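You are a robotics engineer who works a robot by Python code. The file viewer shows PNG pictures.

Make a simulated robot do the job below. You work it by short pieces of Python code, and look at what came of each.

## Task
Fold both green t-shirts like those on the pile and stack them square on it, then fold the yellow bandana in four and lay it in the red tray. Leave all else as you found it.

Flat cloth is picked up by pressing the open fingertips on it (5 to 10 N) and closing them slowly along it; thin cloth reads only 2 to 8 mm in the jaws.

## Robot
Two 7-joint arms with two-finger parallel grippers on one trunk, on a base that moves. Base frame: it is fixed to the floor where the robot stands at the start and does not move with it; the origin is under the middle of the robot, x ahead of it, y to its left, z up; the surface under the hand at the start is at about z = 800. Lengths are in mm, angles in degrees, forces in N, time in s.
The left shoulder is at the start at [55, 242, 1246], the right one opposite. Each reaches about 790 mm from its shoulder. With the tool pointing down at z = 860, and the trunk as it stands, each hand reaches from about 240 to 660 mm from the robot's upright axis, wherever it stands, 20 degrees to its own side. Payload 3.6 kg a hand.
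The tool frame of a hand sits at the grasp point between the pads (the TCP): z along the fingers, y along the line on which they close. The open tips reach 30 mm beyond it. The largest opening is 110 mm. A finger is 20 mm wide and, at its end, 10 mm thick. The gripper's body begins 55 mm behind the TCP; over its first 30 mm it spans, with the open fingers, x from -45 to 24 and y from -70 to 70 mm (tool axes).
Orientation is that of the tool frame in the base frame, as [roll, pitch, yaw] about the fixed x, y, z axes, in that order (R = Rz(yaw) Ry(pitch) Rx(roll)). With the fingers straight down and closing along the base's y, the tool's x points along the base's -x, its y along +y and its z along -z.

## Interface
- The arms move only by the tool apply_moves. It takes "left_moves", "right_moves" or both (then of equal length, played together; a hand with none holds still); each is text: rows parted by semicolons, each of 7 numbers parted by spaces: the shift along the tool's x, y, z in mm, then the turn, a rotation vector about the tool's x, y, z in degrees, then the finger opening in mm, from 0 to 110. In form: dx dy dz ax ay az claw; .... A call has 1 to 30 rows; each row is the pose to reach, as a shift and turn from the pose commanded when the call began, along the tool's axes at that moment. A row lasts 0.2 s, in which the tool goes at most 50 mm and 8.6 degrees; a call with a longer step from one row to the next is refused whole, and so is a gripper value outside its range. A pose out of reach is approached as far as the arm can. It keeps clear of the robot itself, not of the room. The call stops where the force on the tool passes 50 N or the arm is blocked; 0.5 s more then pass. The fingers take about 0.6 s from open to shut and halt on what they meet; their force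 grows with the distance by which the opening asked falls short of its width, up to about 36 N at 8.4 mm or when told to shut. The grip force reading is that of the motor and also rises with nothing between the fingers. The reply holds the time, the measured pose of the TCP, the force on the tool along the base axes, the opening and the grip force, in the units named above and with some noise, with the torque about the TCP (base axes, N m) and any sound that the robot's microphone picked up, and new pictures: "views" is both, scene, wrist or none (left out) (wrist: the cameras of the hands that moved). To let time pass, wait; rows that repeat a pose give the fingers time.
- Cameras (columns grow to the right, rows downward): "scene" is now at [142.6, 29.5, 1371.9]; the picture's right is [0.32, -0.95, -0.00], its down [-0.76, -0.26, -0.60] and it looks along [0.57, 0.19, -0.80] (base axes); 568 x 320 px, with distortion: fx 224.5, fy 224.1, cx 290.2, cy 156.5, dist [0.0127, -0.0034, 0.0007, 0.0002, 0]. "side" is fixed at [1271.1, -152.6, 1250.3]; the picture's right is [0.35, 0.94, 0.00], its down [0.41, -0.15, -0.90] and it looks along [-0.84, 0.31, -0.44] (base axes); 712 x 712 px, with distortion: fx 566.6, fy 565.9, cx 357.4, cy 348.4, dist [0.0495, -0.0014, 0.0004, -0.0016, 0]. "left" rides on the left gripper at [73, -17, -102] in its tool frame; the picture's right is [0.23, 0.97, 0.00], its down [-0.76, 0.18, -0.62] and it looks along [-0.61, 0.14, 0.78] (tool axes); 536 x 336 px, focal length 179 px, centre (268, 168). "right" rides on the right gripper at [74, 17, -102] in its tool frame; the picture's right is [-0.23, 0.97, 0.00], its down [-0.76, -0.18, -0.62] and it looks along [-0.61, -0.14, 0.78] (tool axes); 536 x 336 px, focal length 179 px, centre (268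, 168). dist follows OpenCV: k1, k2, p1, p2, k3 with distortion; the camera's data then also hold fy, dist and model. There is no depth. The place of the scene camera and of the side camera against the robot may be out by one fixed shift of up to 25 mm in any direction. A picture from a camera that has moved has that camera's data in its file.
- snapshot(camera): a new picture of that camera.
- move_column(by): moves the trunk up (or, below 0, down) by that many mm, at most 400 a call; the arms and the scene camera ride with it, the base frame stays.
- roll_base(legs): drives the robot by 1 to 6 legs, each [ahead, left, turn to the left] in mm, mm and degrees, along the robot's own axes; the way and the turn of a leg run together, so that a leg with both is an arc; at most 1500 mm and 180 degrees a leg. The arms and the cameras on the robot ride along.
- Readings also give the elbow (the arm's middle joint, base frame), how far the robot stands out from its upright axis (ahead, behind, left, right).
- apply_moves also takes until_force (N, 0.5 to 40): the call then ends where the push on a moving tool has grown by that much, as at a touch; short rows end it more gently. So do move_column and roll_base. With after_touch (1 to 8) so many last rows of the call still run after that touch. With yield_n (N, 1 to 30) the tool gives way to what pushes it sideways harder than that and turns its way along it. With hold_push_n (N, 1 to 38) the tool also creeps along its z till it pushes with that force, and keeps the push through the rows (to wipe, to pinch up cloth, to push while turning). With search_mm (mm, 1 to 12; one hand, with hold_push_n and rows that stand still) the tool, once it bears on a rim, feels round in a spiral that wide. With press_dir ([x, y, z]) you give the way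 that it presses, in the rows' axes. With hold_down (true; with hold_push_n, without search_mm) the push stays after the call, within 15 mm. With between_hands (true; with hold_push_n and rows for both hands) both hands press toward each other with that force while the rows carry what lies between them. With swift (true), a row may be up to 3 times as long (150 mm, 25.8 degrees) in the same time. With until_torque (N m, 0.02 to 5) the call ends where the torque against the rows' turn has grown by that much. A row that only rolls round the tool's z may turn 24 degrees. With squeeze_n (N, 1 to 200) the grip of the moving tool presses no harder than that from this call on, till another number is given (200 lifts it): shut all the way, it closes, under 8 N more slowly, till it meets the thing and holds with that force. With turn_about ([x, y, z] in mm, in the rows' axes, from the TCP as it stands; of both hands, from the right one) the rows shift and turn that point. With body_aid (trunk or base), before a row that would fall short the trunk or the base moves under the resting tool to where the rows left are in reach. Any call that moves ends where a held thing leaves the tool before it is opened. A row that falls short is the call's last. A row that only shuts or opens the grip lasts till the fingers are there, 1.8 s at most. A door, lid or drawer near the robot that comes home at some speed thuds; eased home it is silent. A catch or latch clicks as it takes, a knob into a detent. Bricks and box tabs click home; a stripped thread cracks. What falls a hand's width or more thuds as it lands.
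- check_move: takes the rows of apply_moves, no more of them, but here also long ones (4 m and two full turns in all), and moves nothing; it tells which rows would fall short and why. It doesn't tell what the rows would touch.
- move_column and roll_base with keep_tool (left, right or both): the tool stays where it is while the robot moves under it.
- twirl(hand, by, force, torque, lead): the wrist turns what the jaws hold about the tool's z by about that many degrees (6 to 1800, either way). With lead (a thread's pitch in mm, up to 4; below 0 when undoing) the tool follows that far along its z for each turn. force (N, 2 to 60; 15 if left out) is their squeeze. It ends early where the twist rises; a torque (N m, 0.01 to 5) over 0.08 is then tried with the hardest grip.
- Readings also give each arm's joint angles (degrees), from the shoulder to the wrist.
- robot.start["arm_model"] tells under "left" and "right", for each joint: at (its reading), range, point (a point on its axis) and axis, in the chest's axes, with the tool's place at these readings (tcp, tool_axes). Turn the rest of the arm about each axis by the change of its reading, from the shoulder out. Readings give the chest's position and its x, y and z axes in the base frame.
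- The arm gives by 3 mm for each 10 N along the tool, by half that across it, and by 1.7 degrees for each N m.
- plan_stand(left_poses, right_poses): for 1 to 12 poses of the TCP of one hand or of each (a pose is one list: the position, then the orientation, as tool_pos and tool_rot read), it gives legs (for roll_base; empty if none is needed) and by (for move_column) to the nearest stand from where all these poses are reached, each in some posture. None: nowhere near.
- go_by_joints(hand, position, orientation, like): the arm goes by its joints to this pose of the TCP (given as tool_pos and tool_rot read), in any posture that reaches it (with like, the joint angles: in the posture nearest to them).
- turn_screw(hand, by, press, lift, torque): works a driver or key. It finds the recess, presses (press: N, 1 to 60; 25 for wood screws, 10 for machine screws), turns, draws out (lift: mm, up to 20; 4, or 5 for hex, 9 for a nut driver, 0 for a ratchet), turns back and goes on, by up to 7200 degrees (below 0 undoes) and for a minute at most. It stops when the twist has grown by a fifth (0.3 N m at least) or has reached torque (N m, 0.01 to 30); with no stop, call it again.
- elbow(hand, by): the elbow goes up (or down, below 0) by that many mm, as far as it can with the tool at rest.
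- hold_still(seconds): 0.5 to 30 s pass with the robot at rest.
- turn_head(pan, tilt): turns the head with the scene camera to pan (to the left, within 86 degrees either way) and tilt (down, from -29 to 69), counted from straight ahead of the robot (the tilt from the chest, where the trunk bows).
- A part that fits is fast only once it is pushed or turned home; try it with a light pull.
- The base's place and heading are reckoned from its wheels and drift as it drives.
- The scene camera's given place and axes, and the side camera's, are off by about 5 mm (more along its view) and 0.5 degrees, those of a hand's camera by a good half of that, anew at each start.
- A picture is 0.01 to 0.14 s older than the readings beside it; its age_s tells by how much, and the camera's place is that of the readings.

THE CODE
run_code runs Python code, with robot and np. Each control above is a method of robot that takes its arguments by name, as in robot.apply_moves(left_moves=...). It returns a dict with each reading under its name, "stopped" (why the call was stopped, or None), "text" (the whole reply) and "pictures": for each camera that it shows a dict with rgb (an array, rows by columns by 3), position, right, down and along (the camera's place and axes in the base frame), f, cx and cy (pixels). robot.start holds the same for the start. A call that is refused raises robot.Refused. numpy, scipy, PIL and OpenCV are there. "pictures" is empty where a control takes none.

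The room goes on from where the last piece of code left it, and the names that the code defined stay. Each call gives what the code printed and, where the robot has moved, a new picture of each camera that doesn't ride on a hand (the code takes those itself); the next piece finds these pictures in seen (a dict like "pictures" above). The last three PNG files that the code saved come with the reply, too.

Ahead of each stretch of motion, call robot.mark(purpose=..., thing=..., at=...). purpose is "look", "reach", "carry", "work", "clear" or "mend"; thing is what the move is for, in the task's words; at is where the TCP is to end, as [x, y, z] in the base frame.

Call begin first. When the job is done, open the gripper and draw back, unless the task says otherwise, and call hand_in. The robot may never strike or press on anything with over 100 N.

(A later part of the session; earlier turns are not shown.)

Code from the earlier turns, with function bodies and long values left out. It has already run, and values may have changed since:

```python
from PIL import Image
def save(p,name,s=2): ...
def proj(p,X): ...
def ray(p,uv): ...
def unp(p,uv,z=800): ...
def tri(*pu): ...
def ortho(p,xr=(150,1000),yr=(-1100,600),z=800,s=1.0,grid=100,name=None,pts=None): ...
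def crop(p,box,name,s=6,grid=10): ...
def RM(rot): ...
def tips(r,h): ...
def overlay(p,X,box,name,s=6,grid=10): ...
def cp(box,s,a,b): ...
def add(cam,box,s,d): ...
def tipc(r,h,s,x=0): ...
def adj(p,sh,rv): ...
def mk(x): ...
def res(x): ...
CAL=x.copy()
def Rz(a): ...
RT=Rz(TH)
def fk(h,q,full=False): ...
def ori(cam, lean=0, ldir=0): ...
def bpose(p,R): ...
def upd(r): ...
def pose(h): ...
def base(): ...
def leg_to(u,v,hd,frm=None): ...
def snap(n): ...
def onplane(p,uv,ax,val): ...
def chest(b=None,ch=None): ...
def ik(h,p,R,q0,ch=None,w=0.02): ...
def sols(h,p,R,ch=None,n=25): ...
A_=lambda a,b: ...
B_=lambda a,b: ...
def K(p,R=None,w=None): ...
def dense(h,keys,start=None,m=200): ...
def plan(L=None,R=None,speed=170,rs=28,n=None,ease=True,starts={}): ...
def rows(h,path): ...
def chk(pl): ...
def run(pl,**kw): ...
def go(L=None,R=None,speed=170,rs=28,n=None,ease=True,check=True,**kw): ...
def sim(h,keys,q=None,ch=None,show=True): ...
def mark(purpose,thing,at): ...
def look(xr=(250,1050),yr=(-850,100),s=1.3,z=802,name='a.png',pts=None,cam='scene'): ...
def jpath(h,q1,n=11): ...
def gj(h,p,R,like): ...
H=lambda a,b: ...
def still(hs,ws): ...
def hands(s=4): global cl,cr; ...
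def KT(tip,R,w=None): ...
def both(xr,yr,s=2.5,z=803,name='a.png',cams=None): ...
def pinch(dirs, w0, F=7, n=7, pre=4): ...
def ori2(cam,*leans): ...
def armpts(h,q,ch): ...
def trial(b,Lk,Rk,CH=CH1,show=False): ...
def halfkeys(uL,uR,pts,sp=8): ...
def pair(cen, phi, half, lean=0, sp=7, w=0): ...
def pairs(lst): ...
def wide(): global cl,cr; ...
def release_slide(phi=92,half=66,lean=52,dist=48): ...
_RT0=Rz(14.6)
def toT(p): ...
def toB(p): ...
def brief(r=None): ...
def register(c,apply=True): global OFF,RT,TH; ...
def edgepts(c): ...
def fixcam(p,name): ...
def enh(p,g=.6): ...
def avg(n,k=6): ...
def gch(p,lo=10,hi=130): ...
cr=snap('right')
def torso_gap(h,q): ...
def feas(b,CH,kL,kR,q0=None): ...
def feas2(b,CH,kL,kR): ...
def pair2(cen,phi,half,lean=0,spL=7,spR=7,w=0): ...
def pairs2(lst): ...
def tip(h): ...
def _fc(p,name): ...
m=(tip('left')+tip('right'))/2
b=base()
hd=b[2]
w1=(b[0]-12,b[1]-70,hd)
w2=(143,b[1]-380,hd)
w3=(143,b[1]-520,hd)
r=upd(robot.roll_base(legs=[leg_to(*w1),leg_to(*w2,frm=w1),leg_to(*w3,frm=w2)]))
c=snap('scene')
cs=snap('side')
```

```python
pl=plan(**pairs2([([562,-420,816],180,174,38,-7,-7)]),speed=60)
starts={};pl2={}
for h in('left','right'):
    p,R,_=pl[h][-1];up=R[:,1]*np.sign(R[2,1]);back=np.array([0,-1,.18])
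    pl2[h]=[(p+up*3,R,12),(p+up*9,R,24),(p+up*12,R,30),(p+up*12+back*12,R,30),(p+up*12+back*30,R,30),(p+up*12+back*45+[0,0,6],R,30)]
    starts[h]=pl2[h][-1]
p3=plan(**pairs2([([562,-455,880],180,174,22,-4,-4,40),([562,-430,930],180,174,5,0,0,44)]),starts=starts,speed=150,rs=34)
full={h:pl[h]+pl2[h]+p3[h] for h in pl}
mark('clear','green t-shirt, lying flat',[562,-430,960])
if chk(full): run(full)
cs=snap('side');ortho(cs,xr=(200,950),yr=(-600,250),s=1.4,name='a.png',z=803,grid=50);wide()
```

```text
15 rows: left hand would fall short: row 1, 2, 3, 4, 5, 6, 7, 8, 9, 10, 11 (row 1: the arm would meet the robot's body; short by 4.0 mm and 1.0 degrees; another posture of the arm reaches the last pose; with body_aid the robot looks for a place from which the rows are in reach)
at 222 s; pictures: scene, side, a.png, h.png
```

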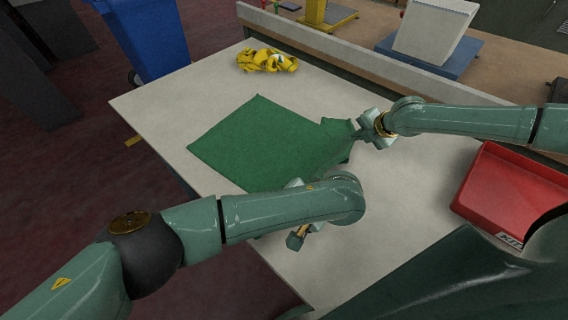

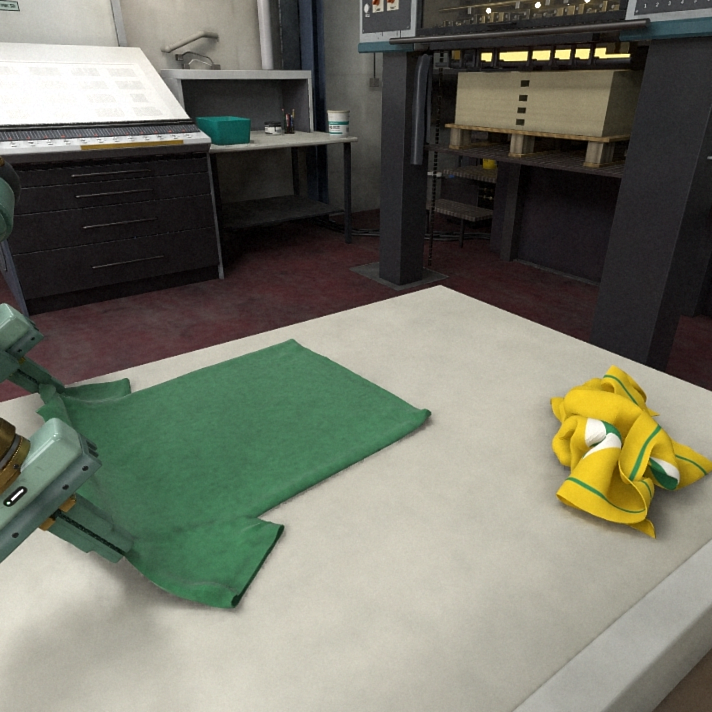

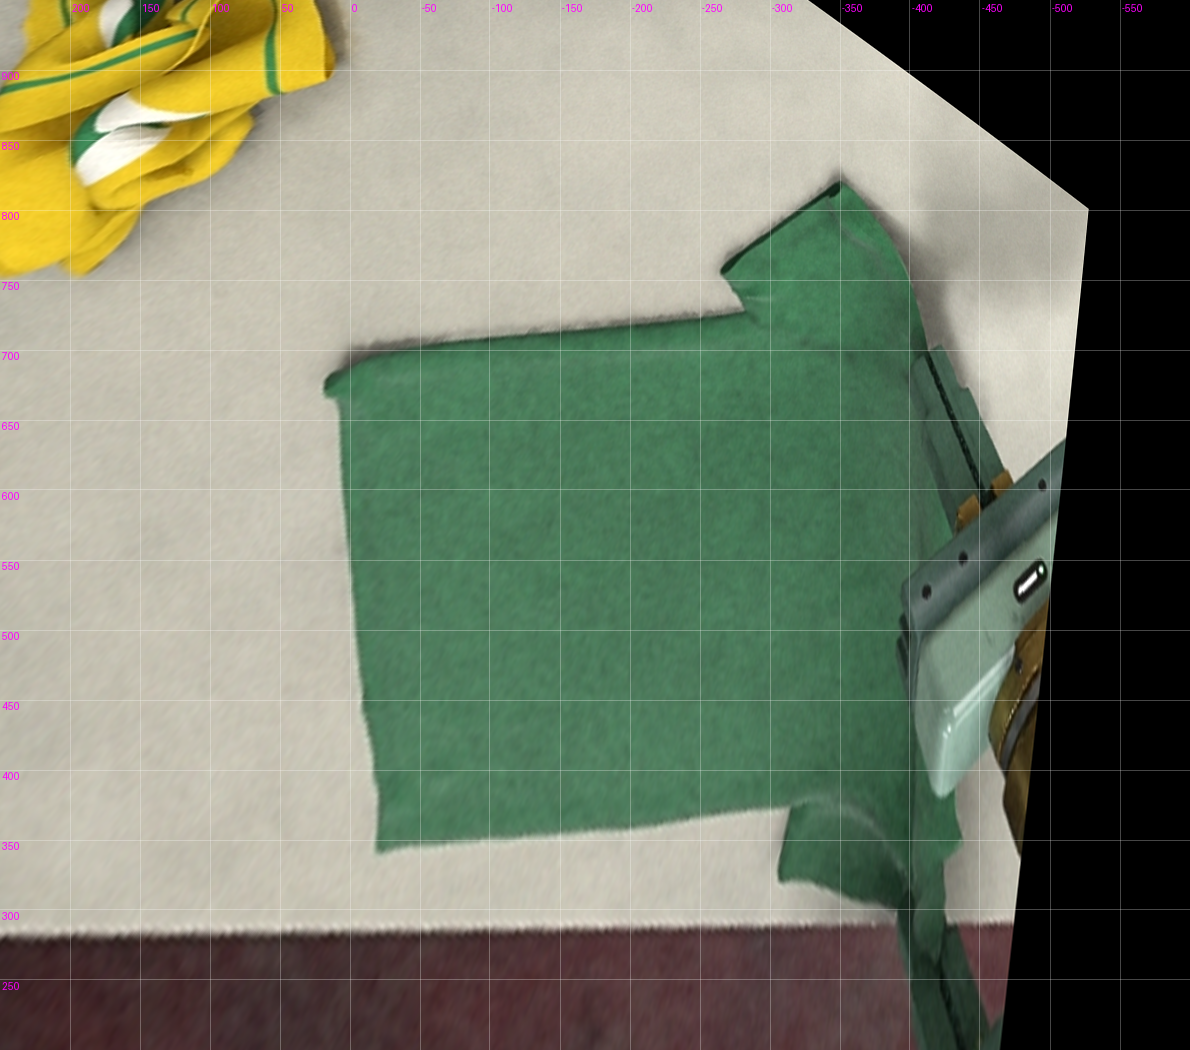

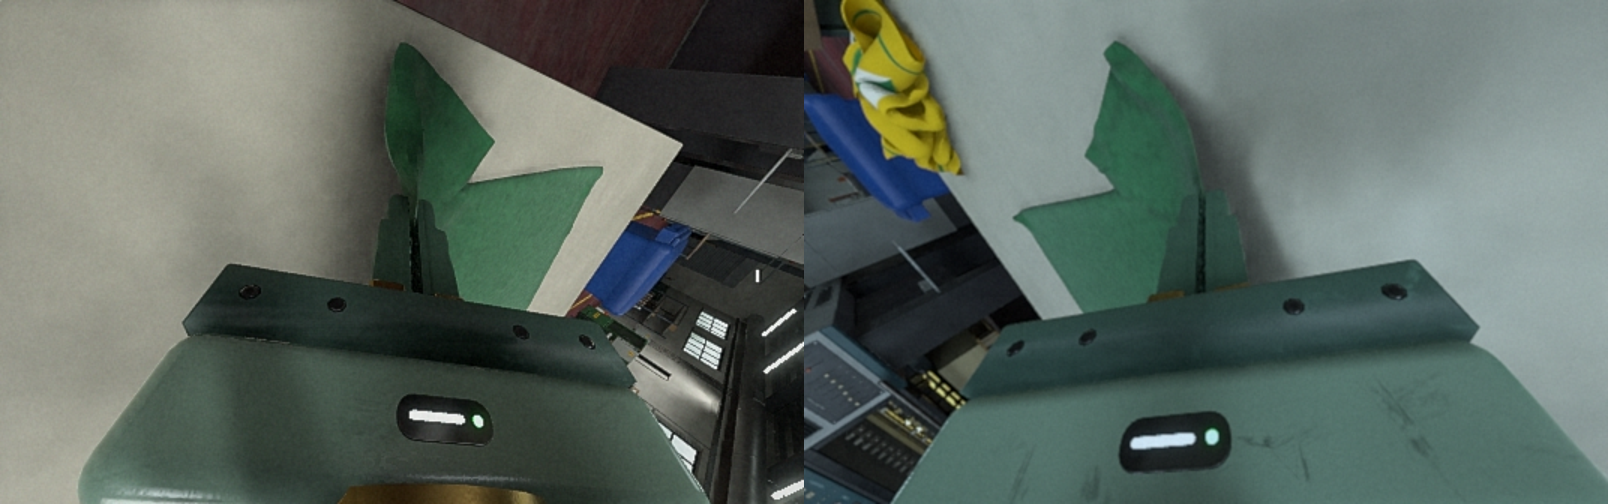

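```python
print(base(), pose('left'), pose('right'))
print(tip('left'), tip('right'))
```

```text
[ 137.18 -701.99   69.23] (array([ 377.24, -425.61,  862.1 ]), array([[-0.99,  0.  , -0.15],
       [-0.08,  0.83,  0.55],
       [ 0.13,  0.56, -0.82]])) (array([ 718.15, -428.18,  862.7 ]), array([[ 0.99, -0.01,  0.16],
       [-0.09, -0.83,  0.55],
       [ 0.13, -0.56, -0.82]]))
[ 372.59 -409.08  837.5 ] [ 722.92 -411.65  838.12]
at 222 s; pictures: none, as the robot has not moved
```

```python
c=look(xr=(200,1050),yr=(-700,350),s=1.0,name='a.png')
s=snap('side');Image.fromarray(s['rgb']).save('b.png')
hands()
cen=(tip('left')+tip('right'))/2;print(cen)
for name,keys in {
 'A':[([548,-410,822],180,175,30,-6,-6,0)],
 'B':[([548,-410,820],180,175,24,-6,-6,0)],
 'C':[([548,-410,820],180,175,34,-9,-9,0)],
 'D':[([548,-410,820],180,175,24,-6,-6,0),([548,-440,826],180,175,20,-4,-4,30),([548,-450,900],180,175,10,0,0,40)],
}.items():
    print(name);chk(plan(**pairs2(keys)))
```

```text
[ 547.75 -410.37  837.81]
A
2 rows: every row is in reach
B
3 rows: every row is in reach
C
1 rows: left hand would fall short: row 1 (row 1: the arm would meet the robot's body; short by 4.0 mm and 0.0 degrees; the last pose is in reach with the trunk moved by -50.0 mm; with body_aid the robot looks for a place from which the rows are in reach)
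D
6 rows: every row is in reach
at 222 s; pictures: scene, side, a.png, b.png, h.png
```

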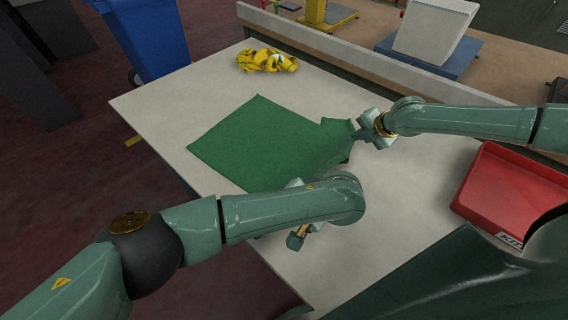

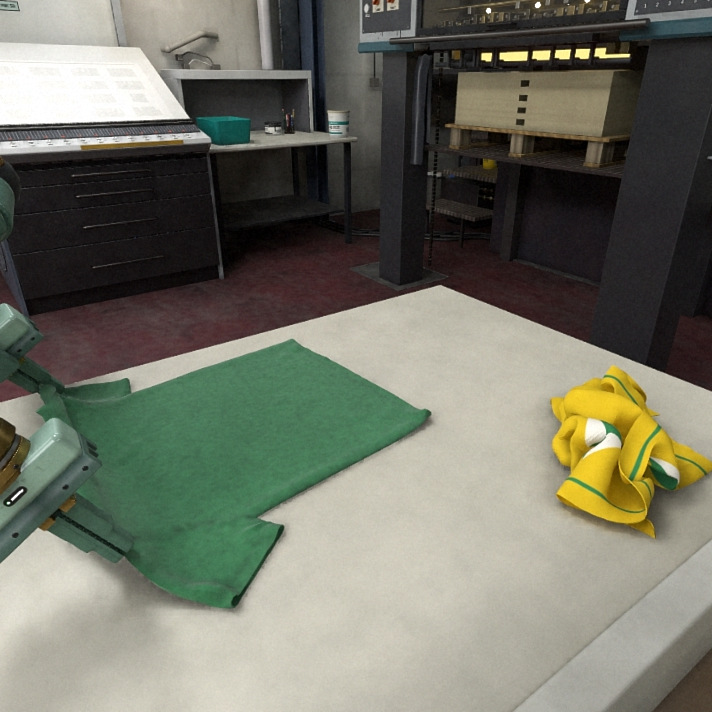

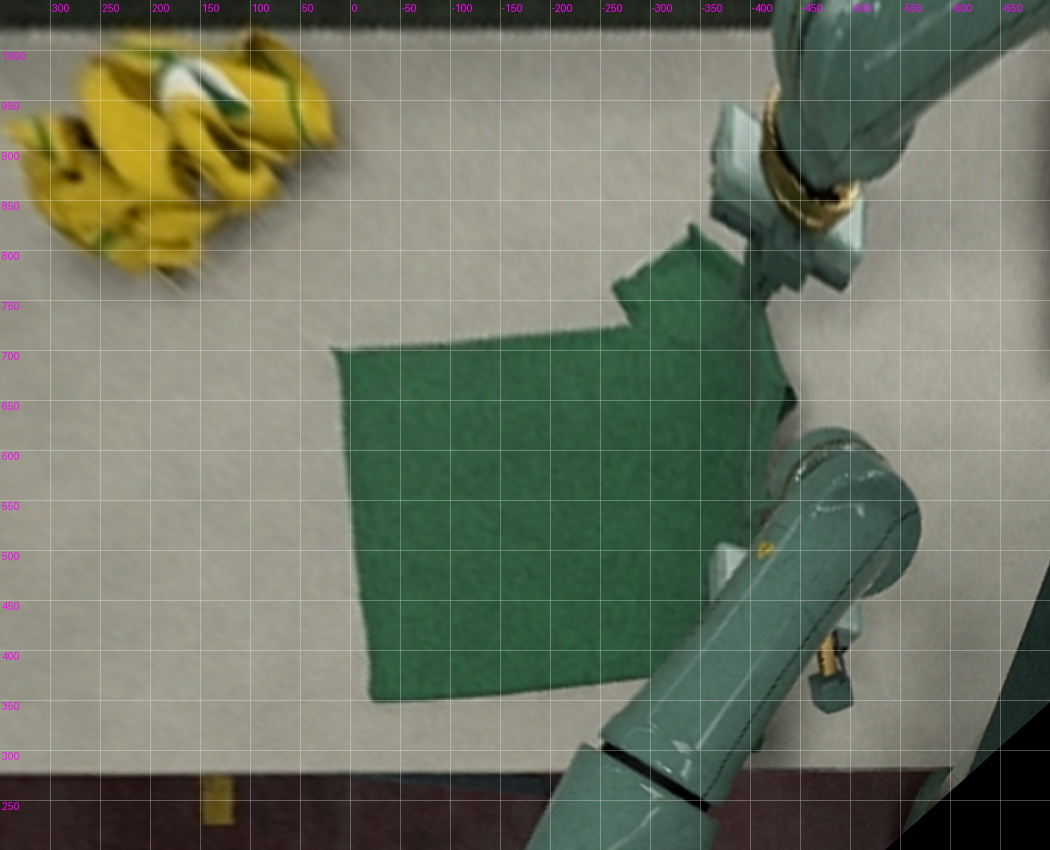

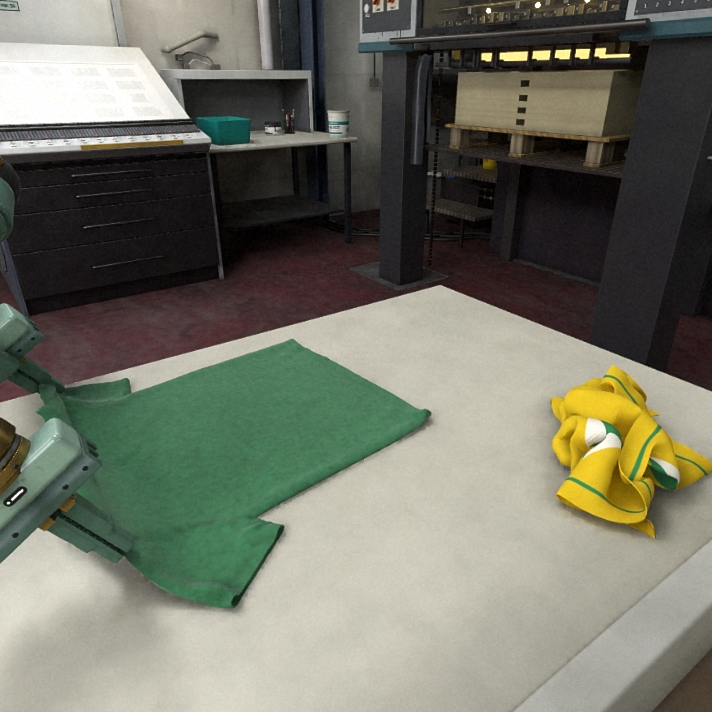

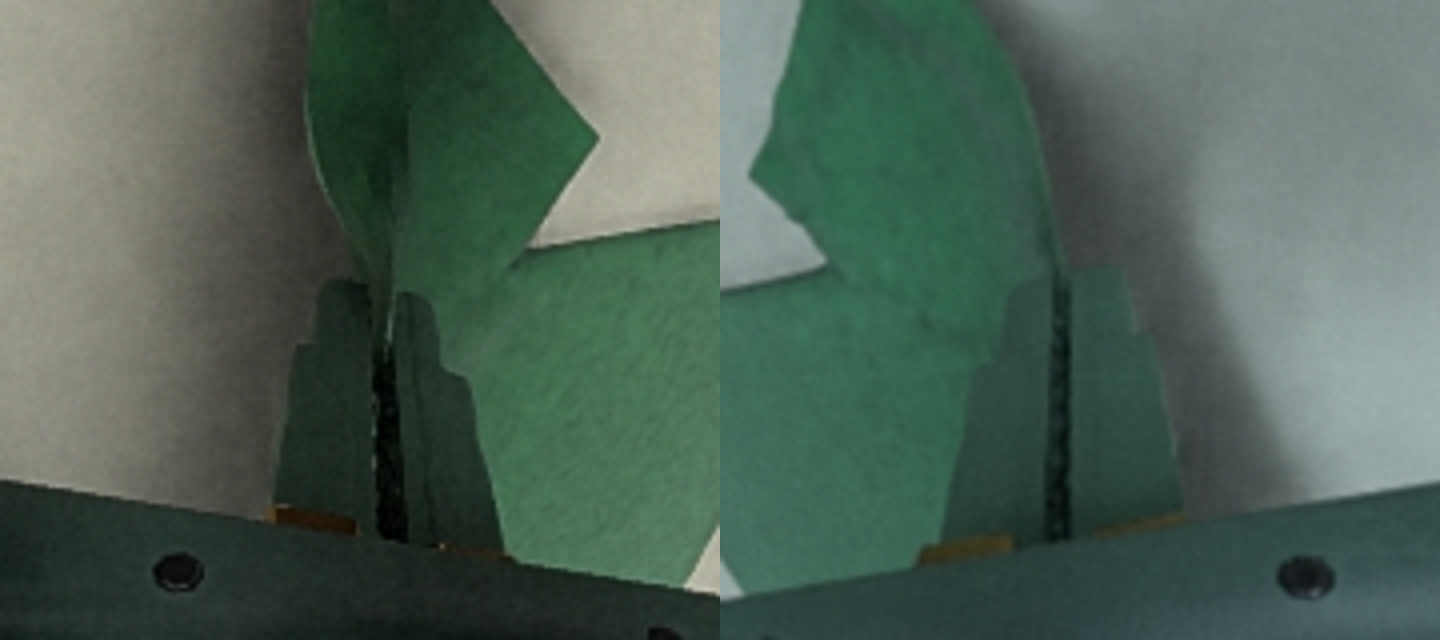

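```python
mark('clear','second green t-shirt: lay the shoulders down and let go',[556,-465,930])
keys=[([554,-414,820],180,175,28,-6,-6,0),([554,-416,820],180,175,27,-5,-5,16),([554,-421,822],180,175,26,-5,-5,30),([554,-445,824],180,175,22,-4,-4,32),([554,-468,834],180,175,16,-2,-2,34),([554,-472,880],180,175,8,0,0,44),([550,-465,925],180,175,0,0,0,48)]
pl=plan(**pairs2(keys),speed=110)
if chk(pl): run(pl)
c=look(xr=(200,1050),yr=(-700,350),s=1.0,name='a.png')
```

```text
10 rows: every row is in reach
left [ 375.5 -465.4  955.2] z [-0.01  0.   -1.  ] x [-1.   -0.    0.01] w 47.0 g 0.0 F [-0.  -0.6  0.2] q [  69  -12  -86   90  106 -123   71] el [ 112. -351. 1116.]
right [ 724.2 -465.3  954.8] z [ 0.    0.01 -1.  ] x [1. 0. 0.] w 47.5 g 0.0 F [ 0.2  0.1 -0.4] q [  49   72  -50   95  108 -103  -59] el [ 689. -753. 1174.]
t 225.2 base [ 137.2 -702.1   69.2] chest [ 152. -673. 1250.] bow 5.6
at 225 s; pictures: scene, side, a.png
```

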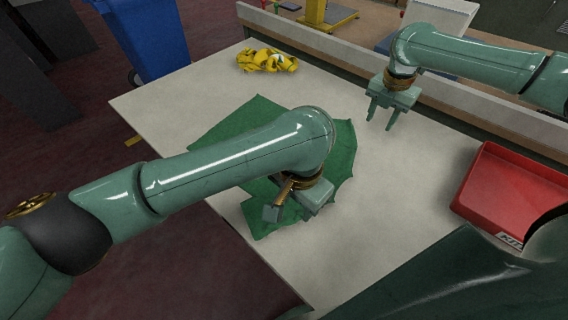

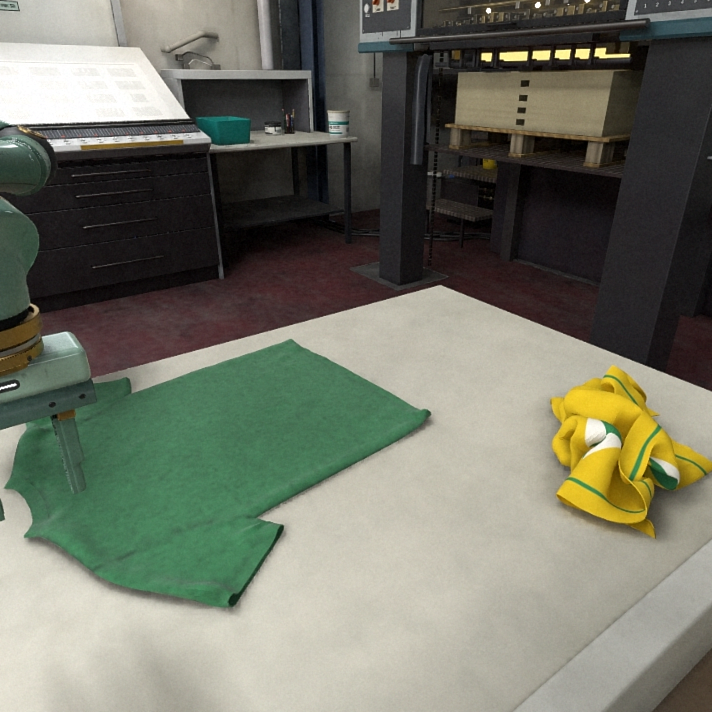

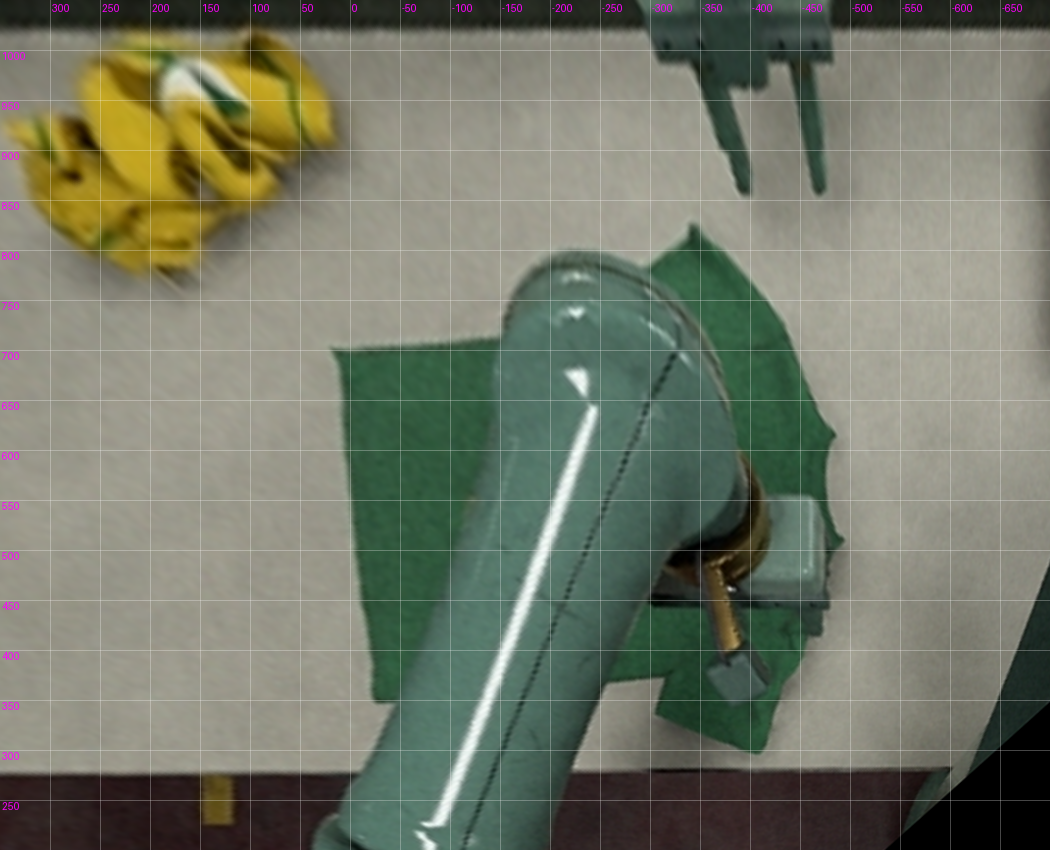

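```python
mark('reach','second green t-shirt: near sleeve and hem corner',[310,-400,900])
r=upd(robot.roll_base(legs=[leg_to(-30,-247,5)]));brief(r)
r=upd(robot.turn_head(pan=0,tilt=45))
c=snap('scene');register(c)
c=look(xr=(200,1050),yr=(-700,350),s=1.0,name='a.png');print(base())
```

```text
left [ 272.3 -349.8  955.6] z [-0.  0. -1.] x [-0.43  0.9   0.  ] w 47.0 g 0.1 F [-0.4  0.3  0.1] q [  68  -11  -86   90  106 -122   71] el [ 262.  -61. 1115.]
right [ 423.  -664.8  954.1] z [ 0.01  0.   -1.  ] x [ 0.43 -0.9   0.  ] w 47.5 g 0.1 F [ 0.1 -0.4 -0.1] q [  49   72  -50   95  108 -103  -59] el [ 149. -756. 1174.]
t 228.4 base [ -42.7 -242.     5.2] chest [ -11. -239. 1250.] bow 5.6
reg [-0.45 -2.95  1.16] {'near': (25, 3.0), 'far': (39, -1.5), 'left': (23, -0.1), 'right': (0, 0.0)}
[ -38.11 -245.73    6.39]
at 230 s; pictures: scene, side, a.png
```

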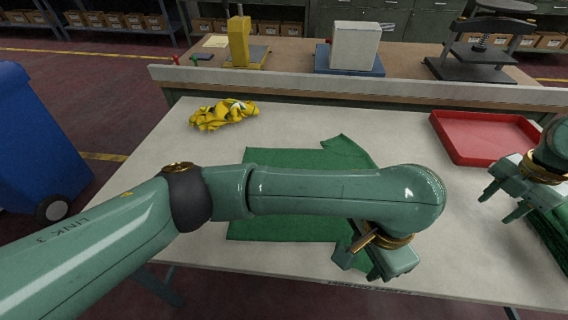

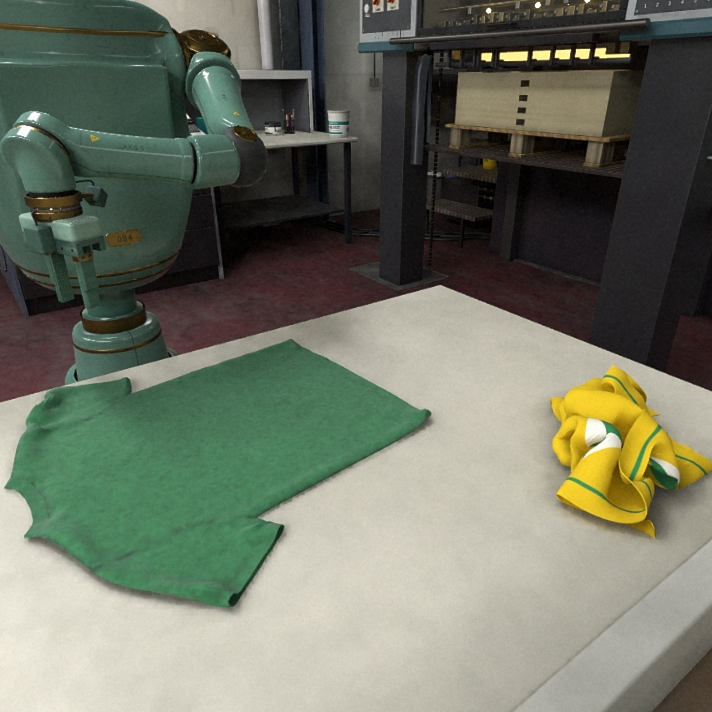

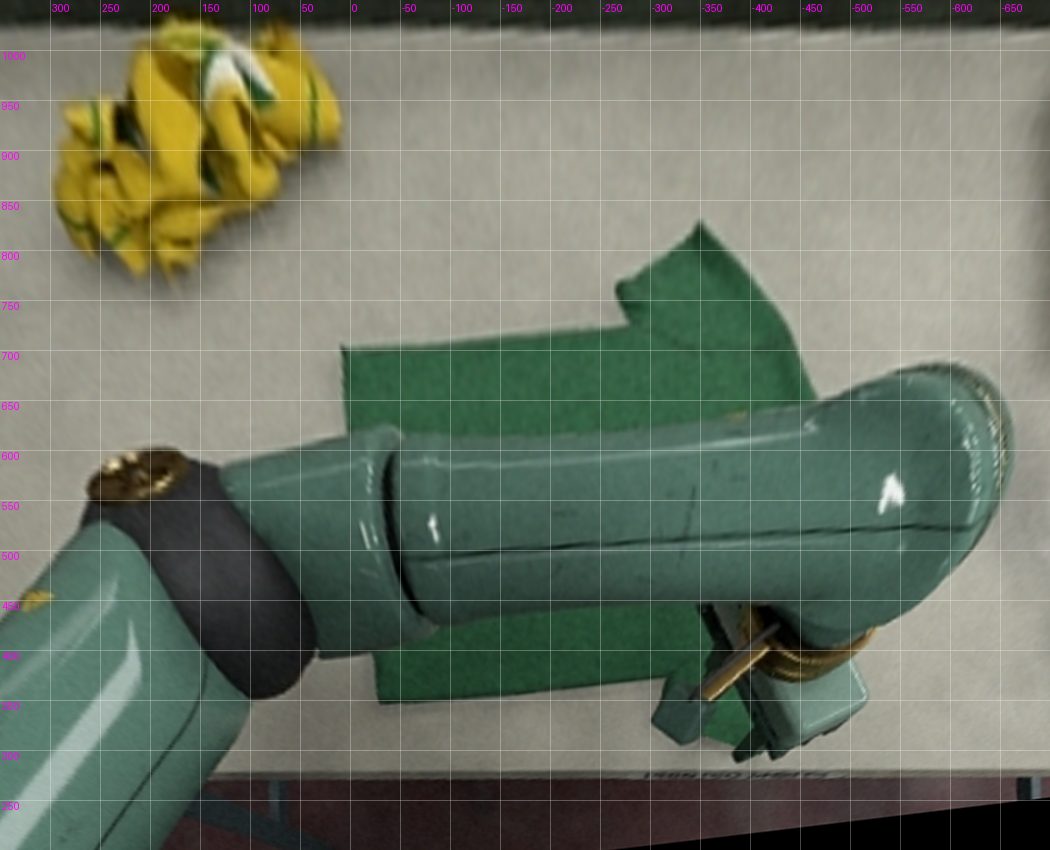

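```python
go(L=[KT([360,-50,975],ori(95),46)],R=[KT([318,-402,975],ori(-85),46)],speed=260)
r=upd(robot.move_column(by=-100));brief(r)
c=snap('scene');register(c)
c=look(xr=(230,900),yr=(-600,80),s=1.5,name='a.png');print(base())
hands()
both([(260,460),(240,440)],[(-150,50),(-520,-280)],s=3,name='b.png')
```

```text
9 rows: every row is in reach
left [ 359.3  -50.5 1004.3] z [-0. -0. -1.] x [-0.09  1.    0.  ] w 47.0 g 0.0 F [ 0.3 -0.3 -0.1] q [  68   36  -67  113  119 -130   26] el [ 210.  191. 1137.]
right [ 317.9 -401.9 1005.3] z [-0. -0. -1.] x [ 0.09 -1.   -0.  ] w 47.5 g 0.0 F [ 0.3 -0.3  0.1] q [  68   51  -71  133  118 -123   31] el [ 257. -682. 1157.]
t 232.7 base [ -38.1 -245.7    6.4] chest [  -7. -240. 1251.] bow 5.5
left [358.5 -50.6 905.9] z [ 0.  0. -1.] x [-0.09  1.   -0.  ] w 47.0 g 0.1 F [ 0.3 -0.3 -0.2] q [  92   41  -90  120  115 -107   22] el [ 245.  215. 1110.]
right [ 317.2 -403.   906.6] z [ 0. -0. -1.] x [ 0.09 -1.    0.  ] w 47.5 g 0.1 F [ 0.3 -0.3 -0.6] q [  88   55  -88  139  114 -109   31] el [ 291. -691. 1104.]
t 234.5 base [ -38.2 -245.7    6.4] chest [  23. -237. 1151.] bow 10.4
reg [0.86 0.1  0.19] {'near': (28, 2.8), 'far': (39, -1.0), 'left': (13, -0.2), 'right': (0, 0.0)}
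[ -36.54 -245.73    6.58]
at 234 s; pictures: scene, side, a.png, h.png, b.png
```

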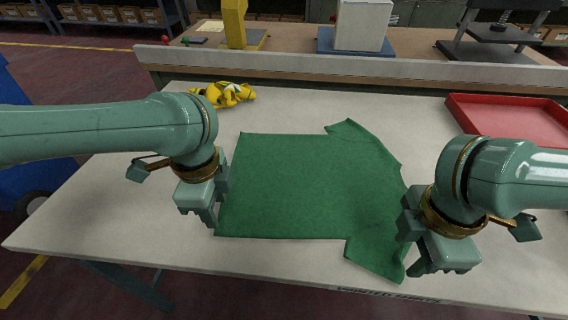

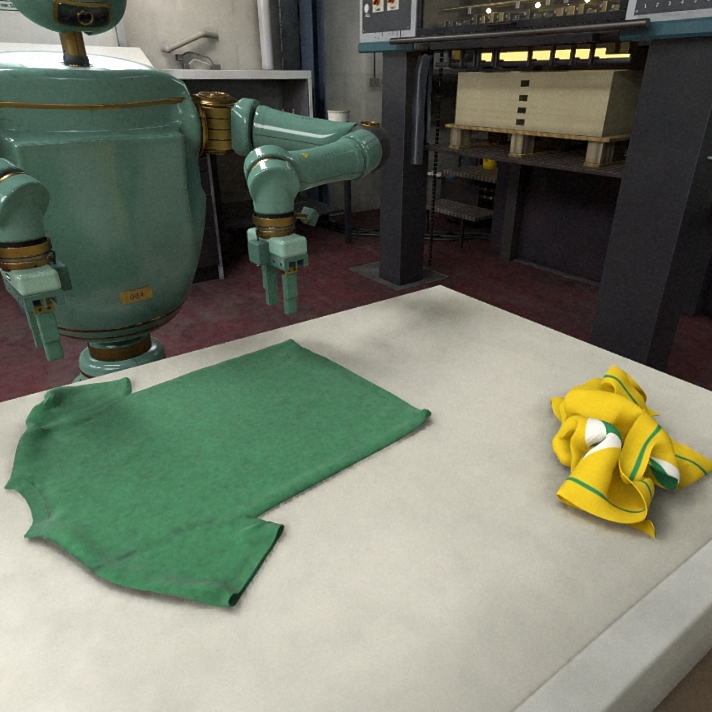

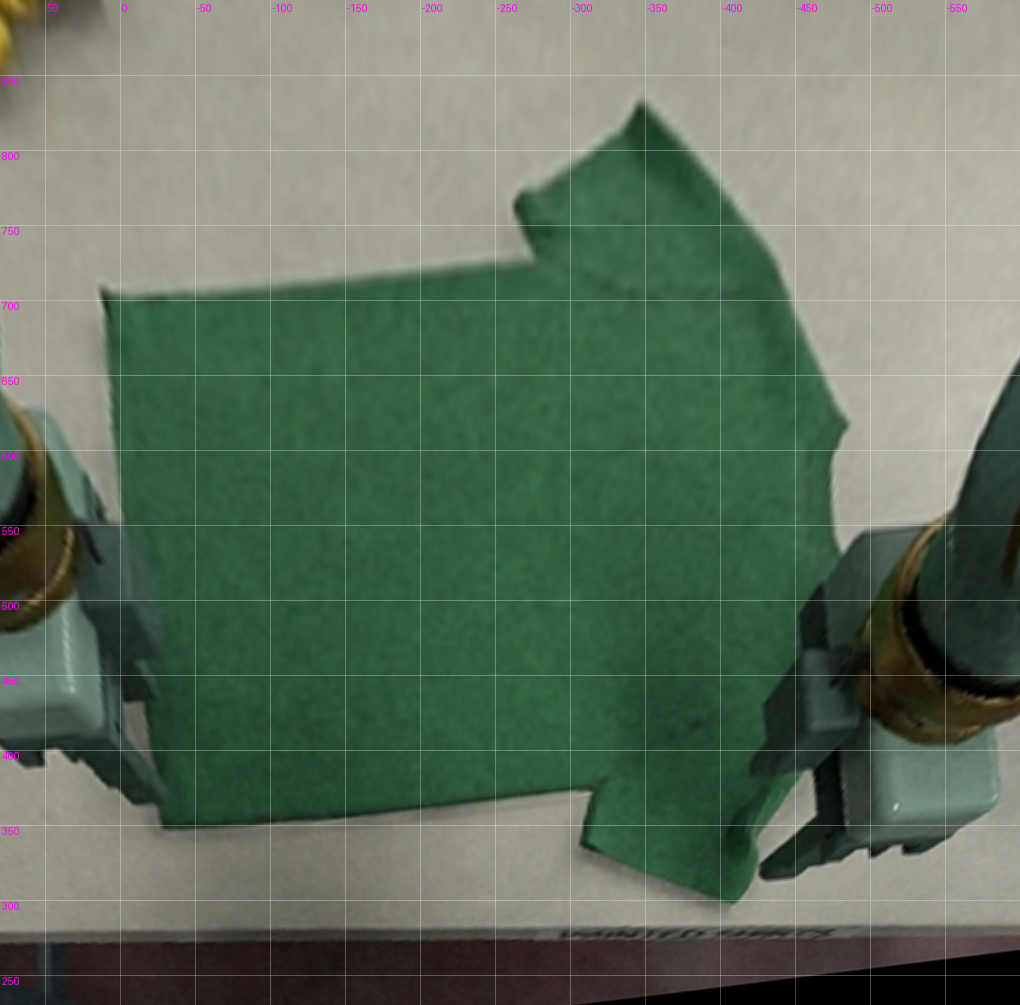

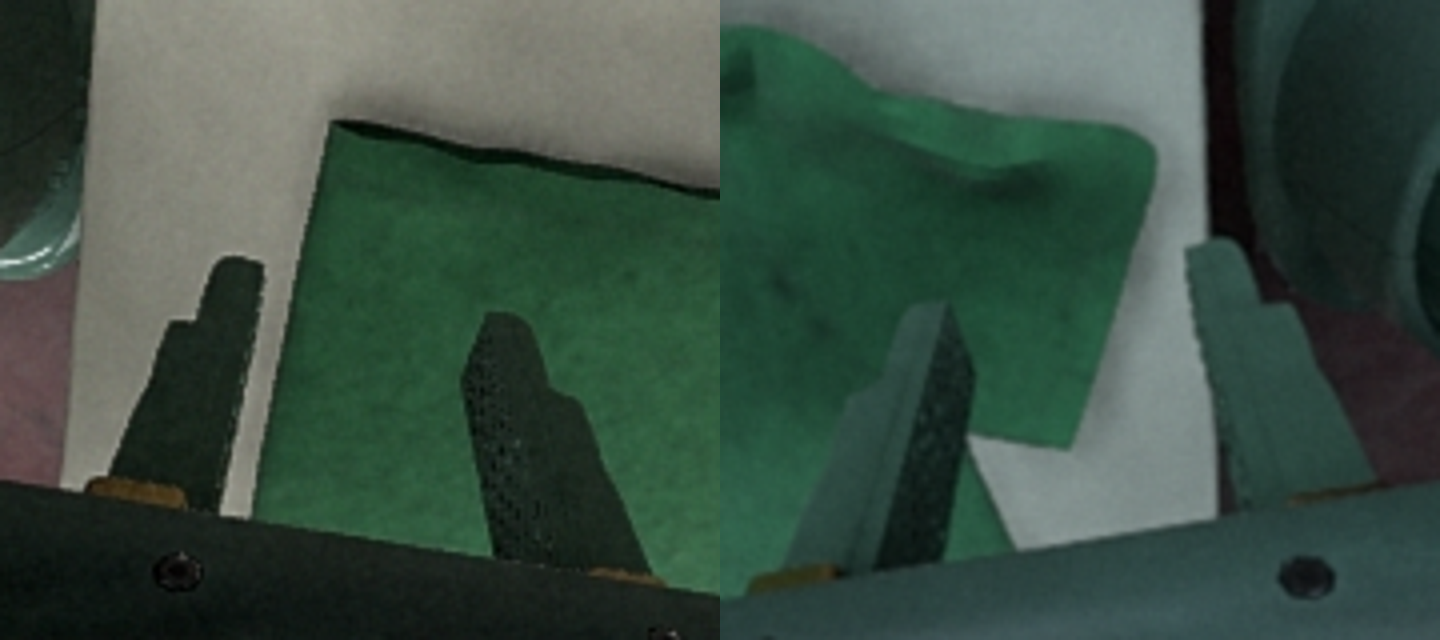

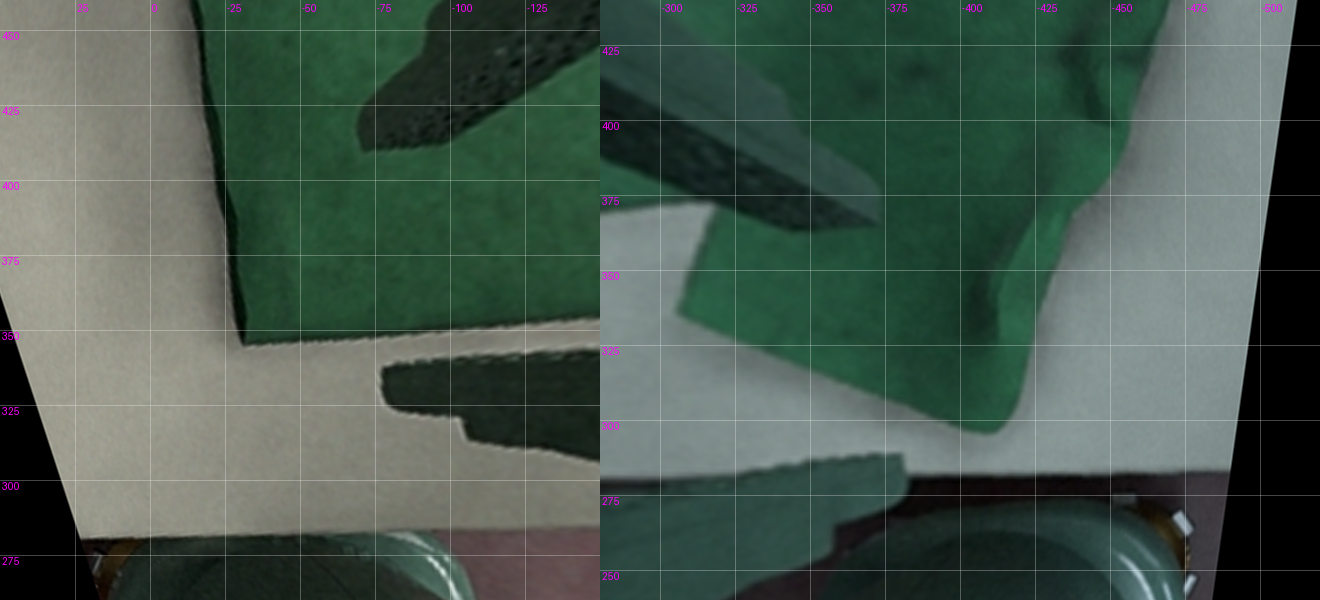

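```python
s=avg('side',4) if True else None
Image.fromarray(np.clip(s['rgb'],0,255).astype(np.uint8)[340:480,0:180]).resize((1080,840),Image.BICUBIC).save('a.png')
Image.fromarray(cr['rgb'][20:220,100:360]).resize((1040,800),Image.BICUBIC).save('b.png')
```

```text
at 234 s; pictures: a.png, b.png
```

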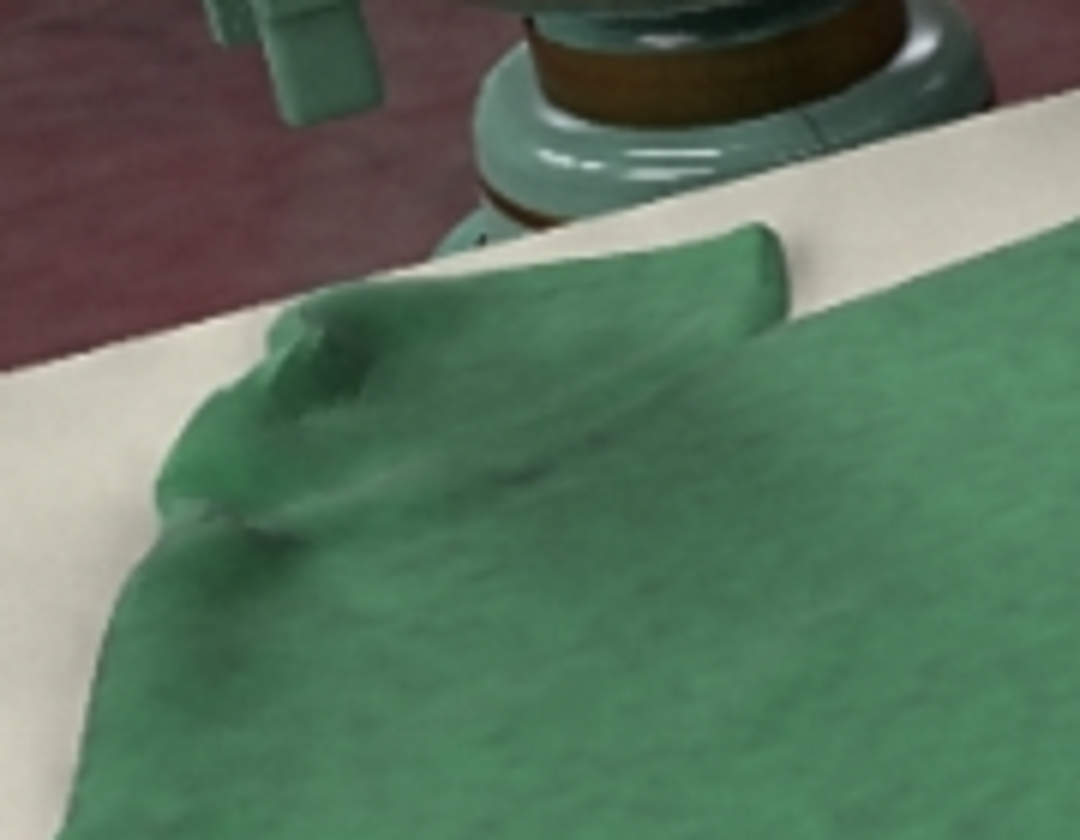

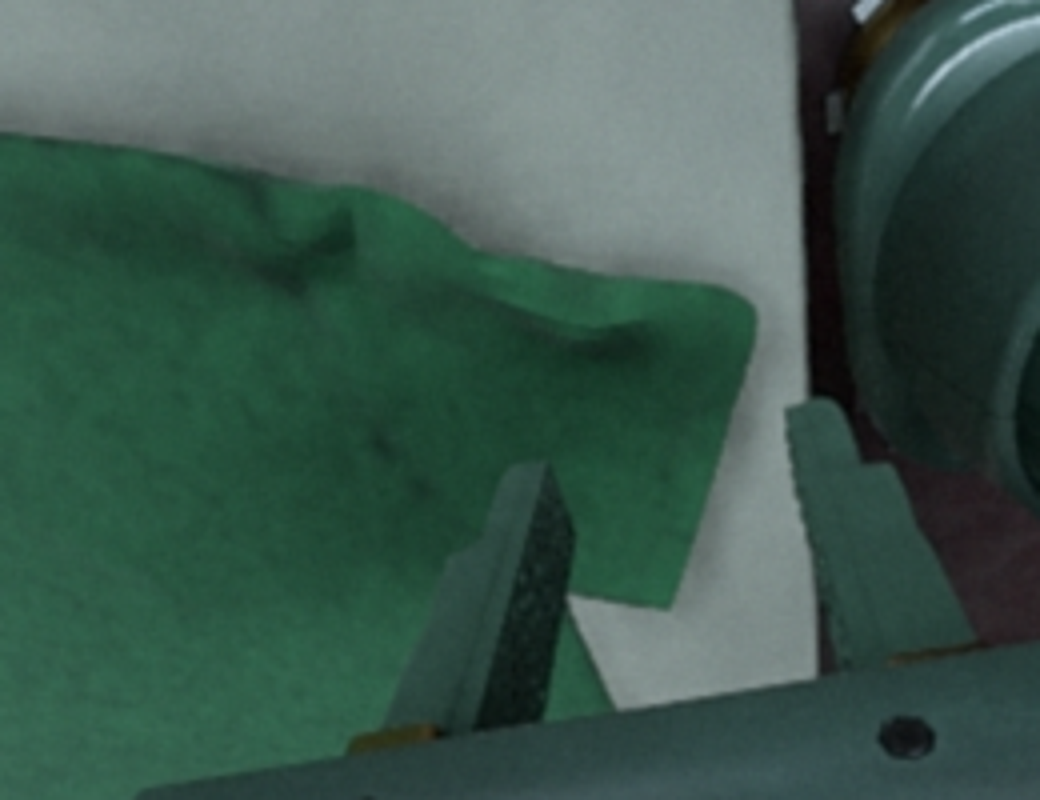

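```python
H2=np.array([526.,-9,0]);A2=4.7
def S(b,a,z):
    t=np.radians(A2);return H2+b*np.array([np.cos(t),np.sin(t),0])+a*np.array([np.sin(t),-np.cos(t),0])+[0,0,z]
def Sinv(p):
    t=np.radians(A2);d=np.array(p[:2],float)-H2[:2];return np.array([d@[np.cos(t),np.sin(t)],d@[np.sin(t),-np.cos(t)]]).round(1)
db=S(1,0,0)-S(0,0,0)
pL=S(-173,31,838);pR=S(-246,367,840);print(pL,pR)
mark('reach','second green t-shirt: near hem corner and sleeve end',pL)
go(L=[K(pL,ori(90+A2),46)],R=[K(pR,ori(-90+A2),44)],speed=120)
r=pinch({'left':db,'right':db},{'left':46,'right':44},pre=5)
hands();print(Sinv(tip('left')),Sinv(tip('right')),tip('left'),tip('right'))
```

```text
[356.12 -54.07 838.  ] [ 310.9  -394.92  840.  ]
4 rows: every row is in reach
left [358.  -53.4 837.5] z [-0.  0. -1.] x [-0.08  1.    0.  ] w 47.0 g 0.1 F [ 0.5  0.2 -0.2] q [  82   40  -92  117  103 -102   18] el [ 241.  209. 1066.]
right [ 311.7 -394.3  838.8] z [-0. -0. -1.] x [ 0.08 -1.    0.  ] w 44.3 g 0.0 F [ 0.2 -0.2 -0.4] q [  76   52  -92  136   98 -104   29] el [ 290. -681. 1060.]
t 236.4 base [ -36.5 -245.7    6.6] chest [  25. -237. 1151.] bow 10.5
left [378.4 -52.3 832.8] z [-0. -0. -1.] x [-0.08  1.   -0.  ] w 3.2 g 33.7 F [-1.8 -0.1  6.9] q [  82   38  -91  111  103 -101   14] el [ 246.  202. 1063.]
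right [ 329.9 -392.6  834.1] z [-0.  0. -1.] x [ 0.08 -1.   -0.01] w 3.0 g 31.9 F [-1.5 -0.5  6.9] q [  76   52  -91  132   98 -103   25] el [ 292. -679. 1059.]
t 239.3 base [ -36.5 -245.7    6.6] chest [  24. -237. 1151.] bow 10.4
[-150.7   31.1] [-227.   366.1] [378.36 -52.38 802.8 ] [ 329.75 -392.46  804.1 ]
at 239 s; pictures: scene, side, h.png
```

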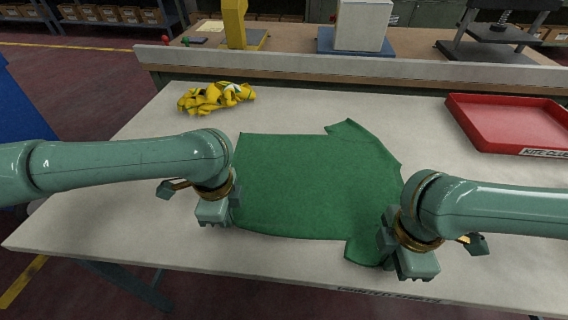

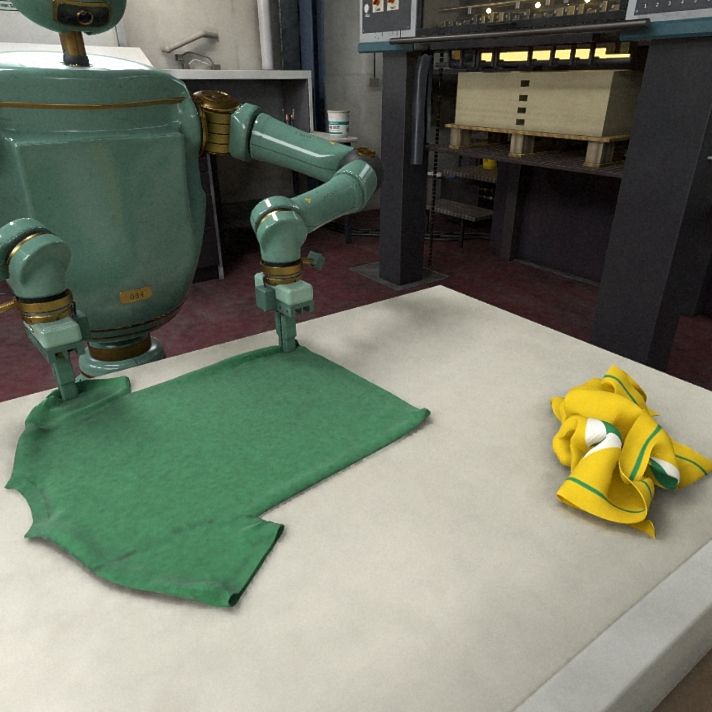

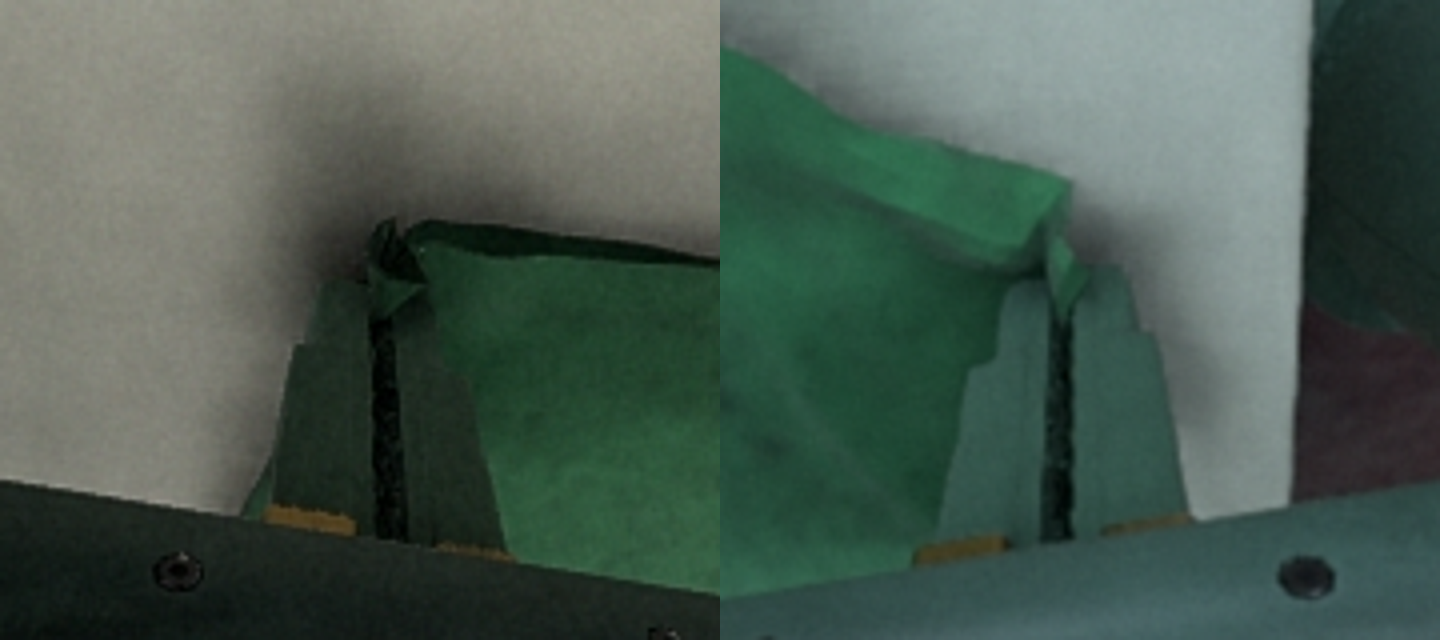

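```python
mark('work','second green t-shirt: fold the near side in',S(-25,366,850))
def fk_side(b0,a,fl,ths,cam,sgn,endlean,zend,k=.93):
    # sgn=+1: near side folded toward +b
    r=abs(b0-fl);out=[]
    for th in ths:
        t=np.radians(th);f=th/180
        b=fl-sgn*r*np.cos(t);z=804+r*k*np.sin(t)+ (zend-804)*f**2
        ln=endlean*max(0,(f-.3)/.7)
        out.append(KT(S(b,a,z),ori(cam,ln,A2+(180 if sgn>0 else 0)),0))
    return out
D=50
L0=[KT(S(-150.7-12,31,812),ori(90+A2),0),KT(S(-150.7-D,31,818),ori(90+A2),0)]
R0=[KT(S(-227-12,366,814),ori(-90+A2),0),KT(S(-227-D,366,822),ori(-90+A2),0)]
H2=S(-(D-2),0,0)
L1=fk_side(-151,31,-100,[45,70,95],90+A2,1,22,818);R1=fk_side(-227,366,-100,[45,70,95],-90+A2,1,24,823)
go(L=L0+L1,R=R0+R1,speed=130)
c=look(xr=(230,900),yr=(-600,80),s=1.5,name='a.png');wide()
```

```text
11 rows: every row is in reach
left [389.6 -51.1 882.4] z [-0.12 -0.01 -0.99] x [-0.08  1.    0.  ] w 3.2 g 33.6 F [-0.  -0.2  0.1] q [  90   36  -91  107  120 -107   13] el [ 262.  195. 1099.]
right [ 425.4 -384.4  953.5] z [-0.14 -0.02 -0.99] x [ 0.08 -1.    0.  ] w 3.0 g 31.9 F [-0.  -0.2 -0.5] q [  97   45  -87  110  134 -117   16] el [ 333. -646. 1135.]
t 241.9 base [ -36.5 -245.7    6.6] chest [  25. -237. 1151.] bow 10.5
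at 243 s; pictures: scene, side, a.png, h.png
```

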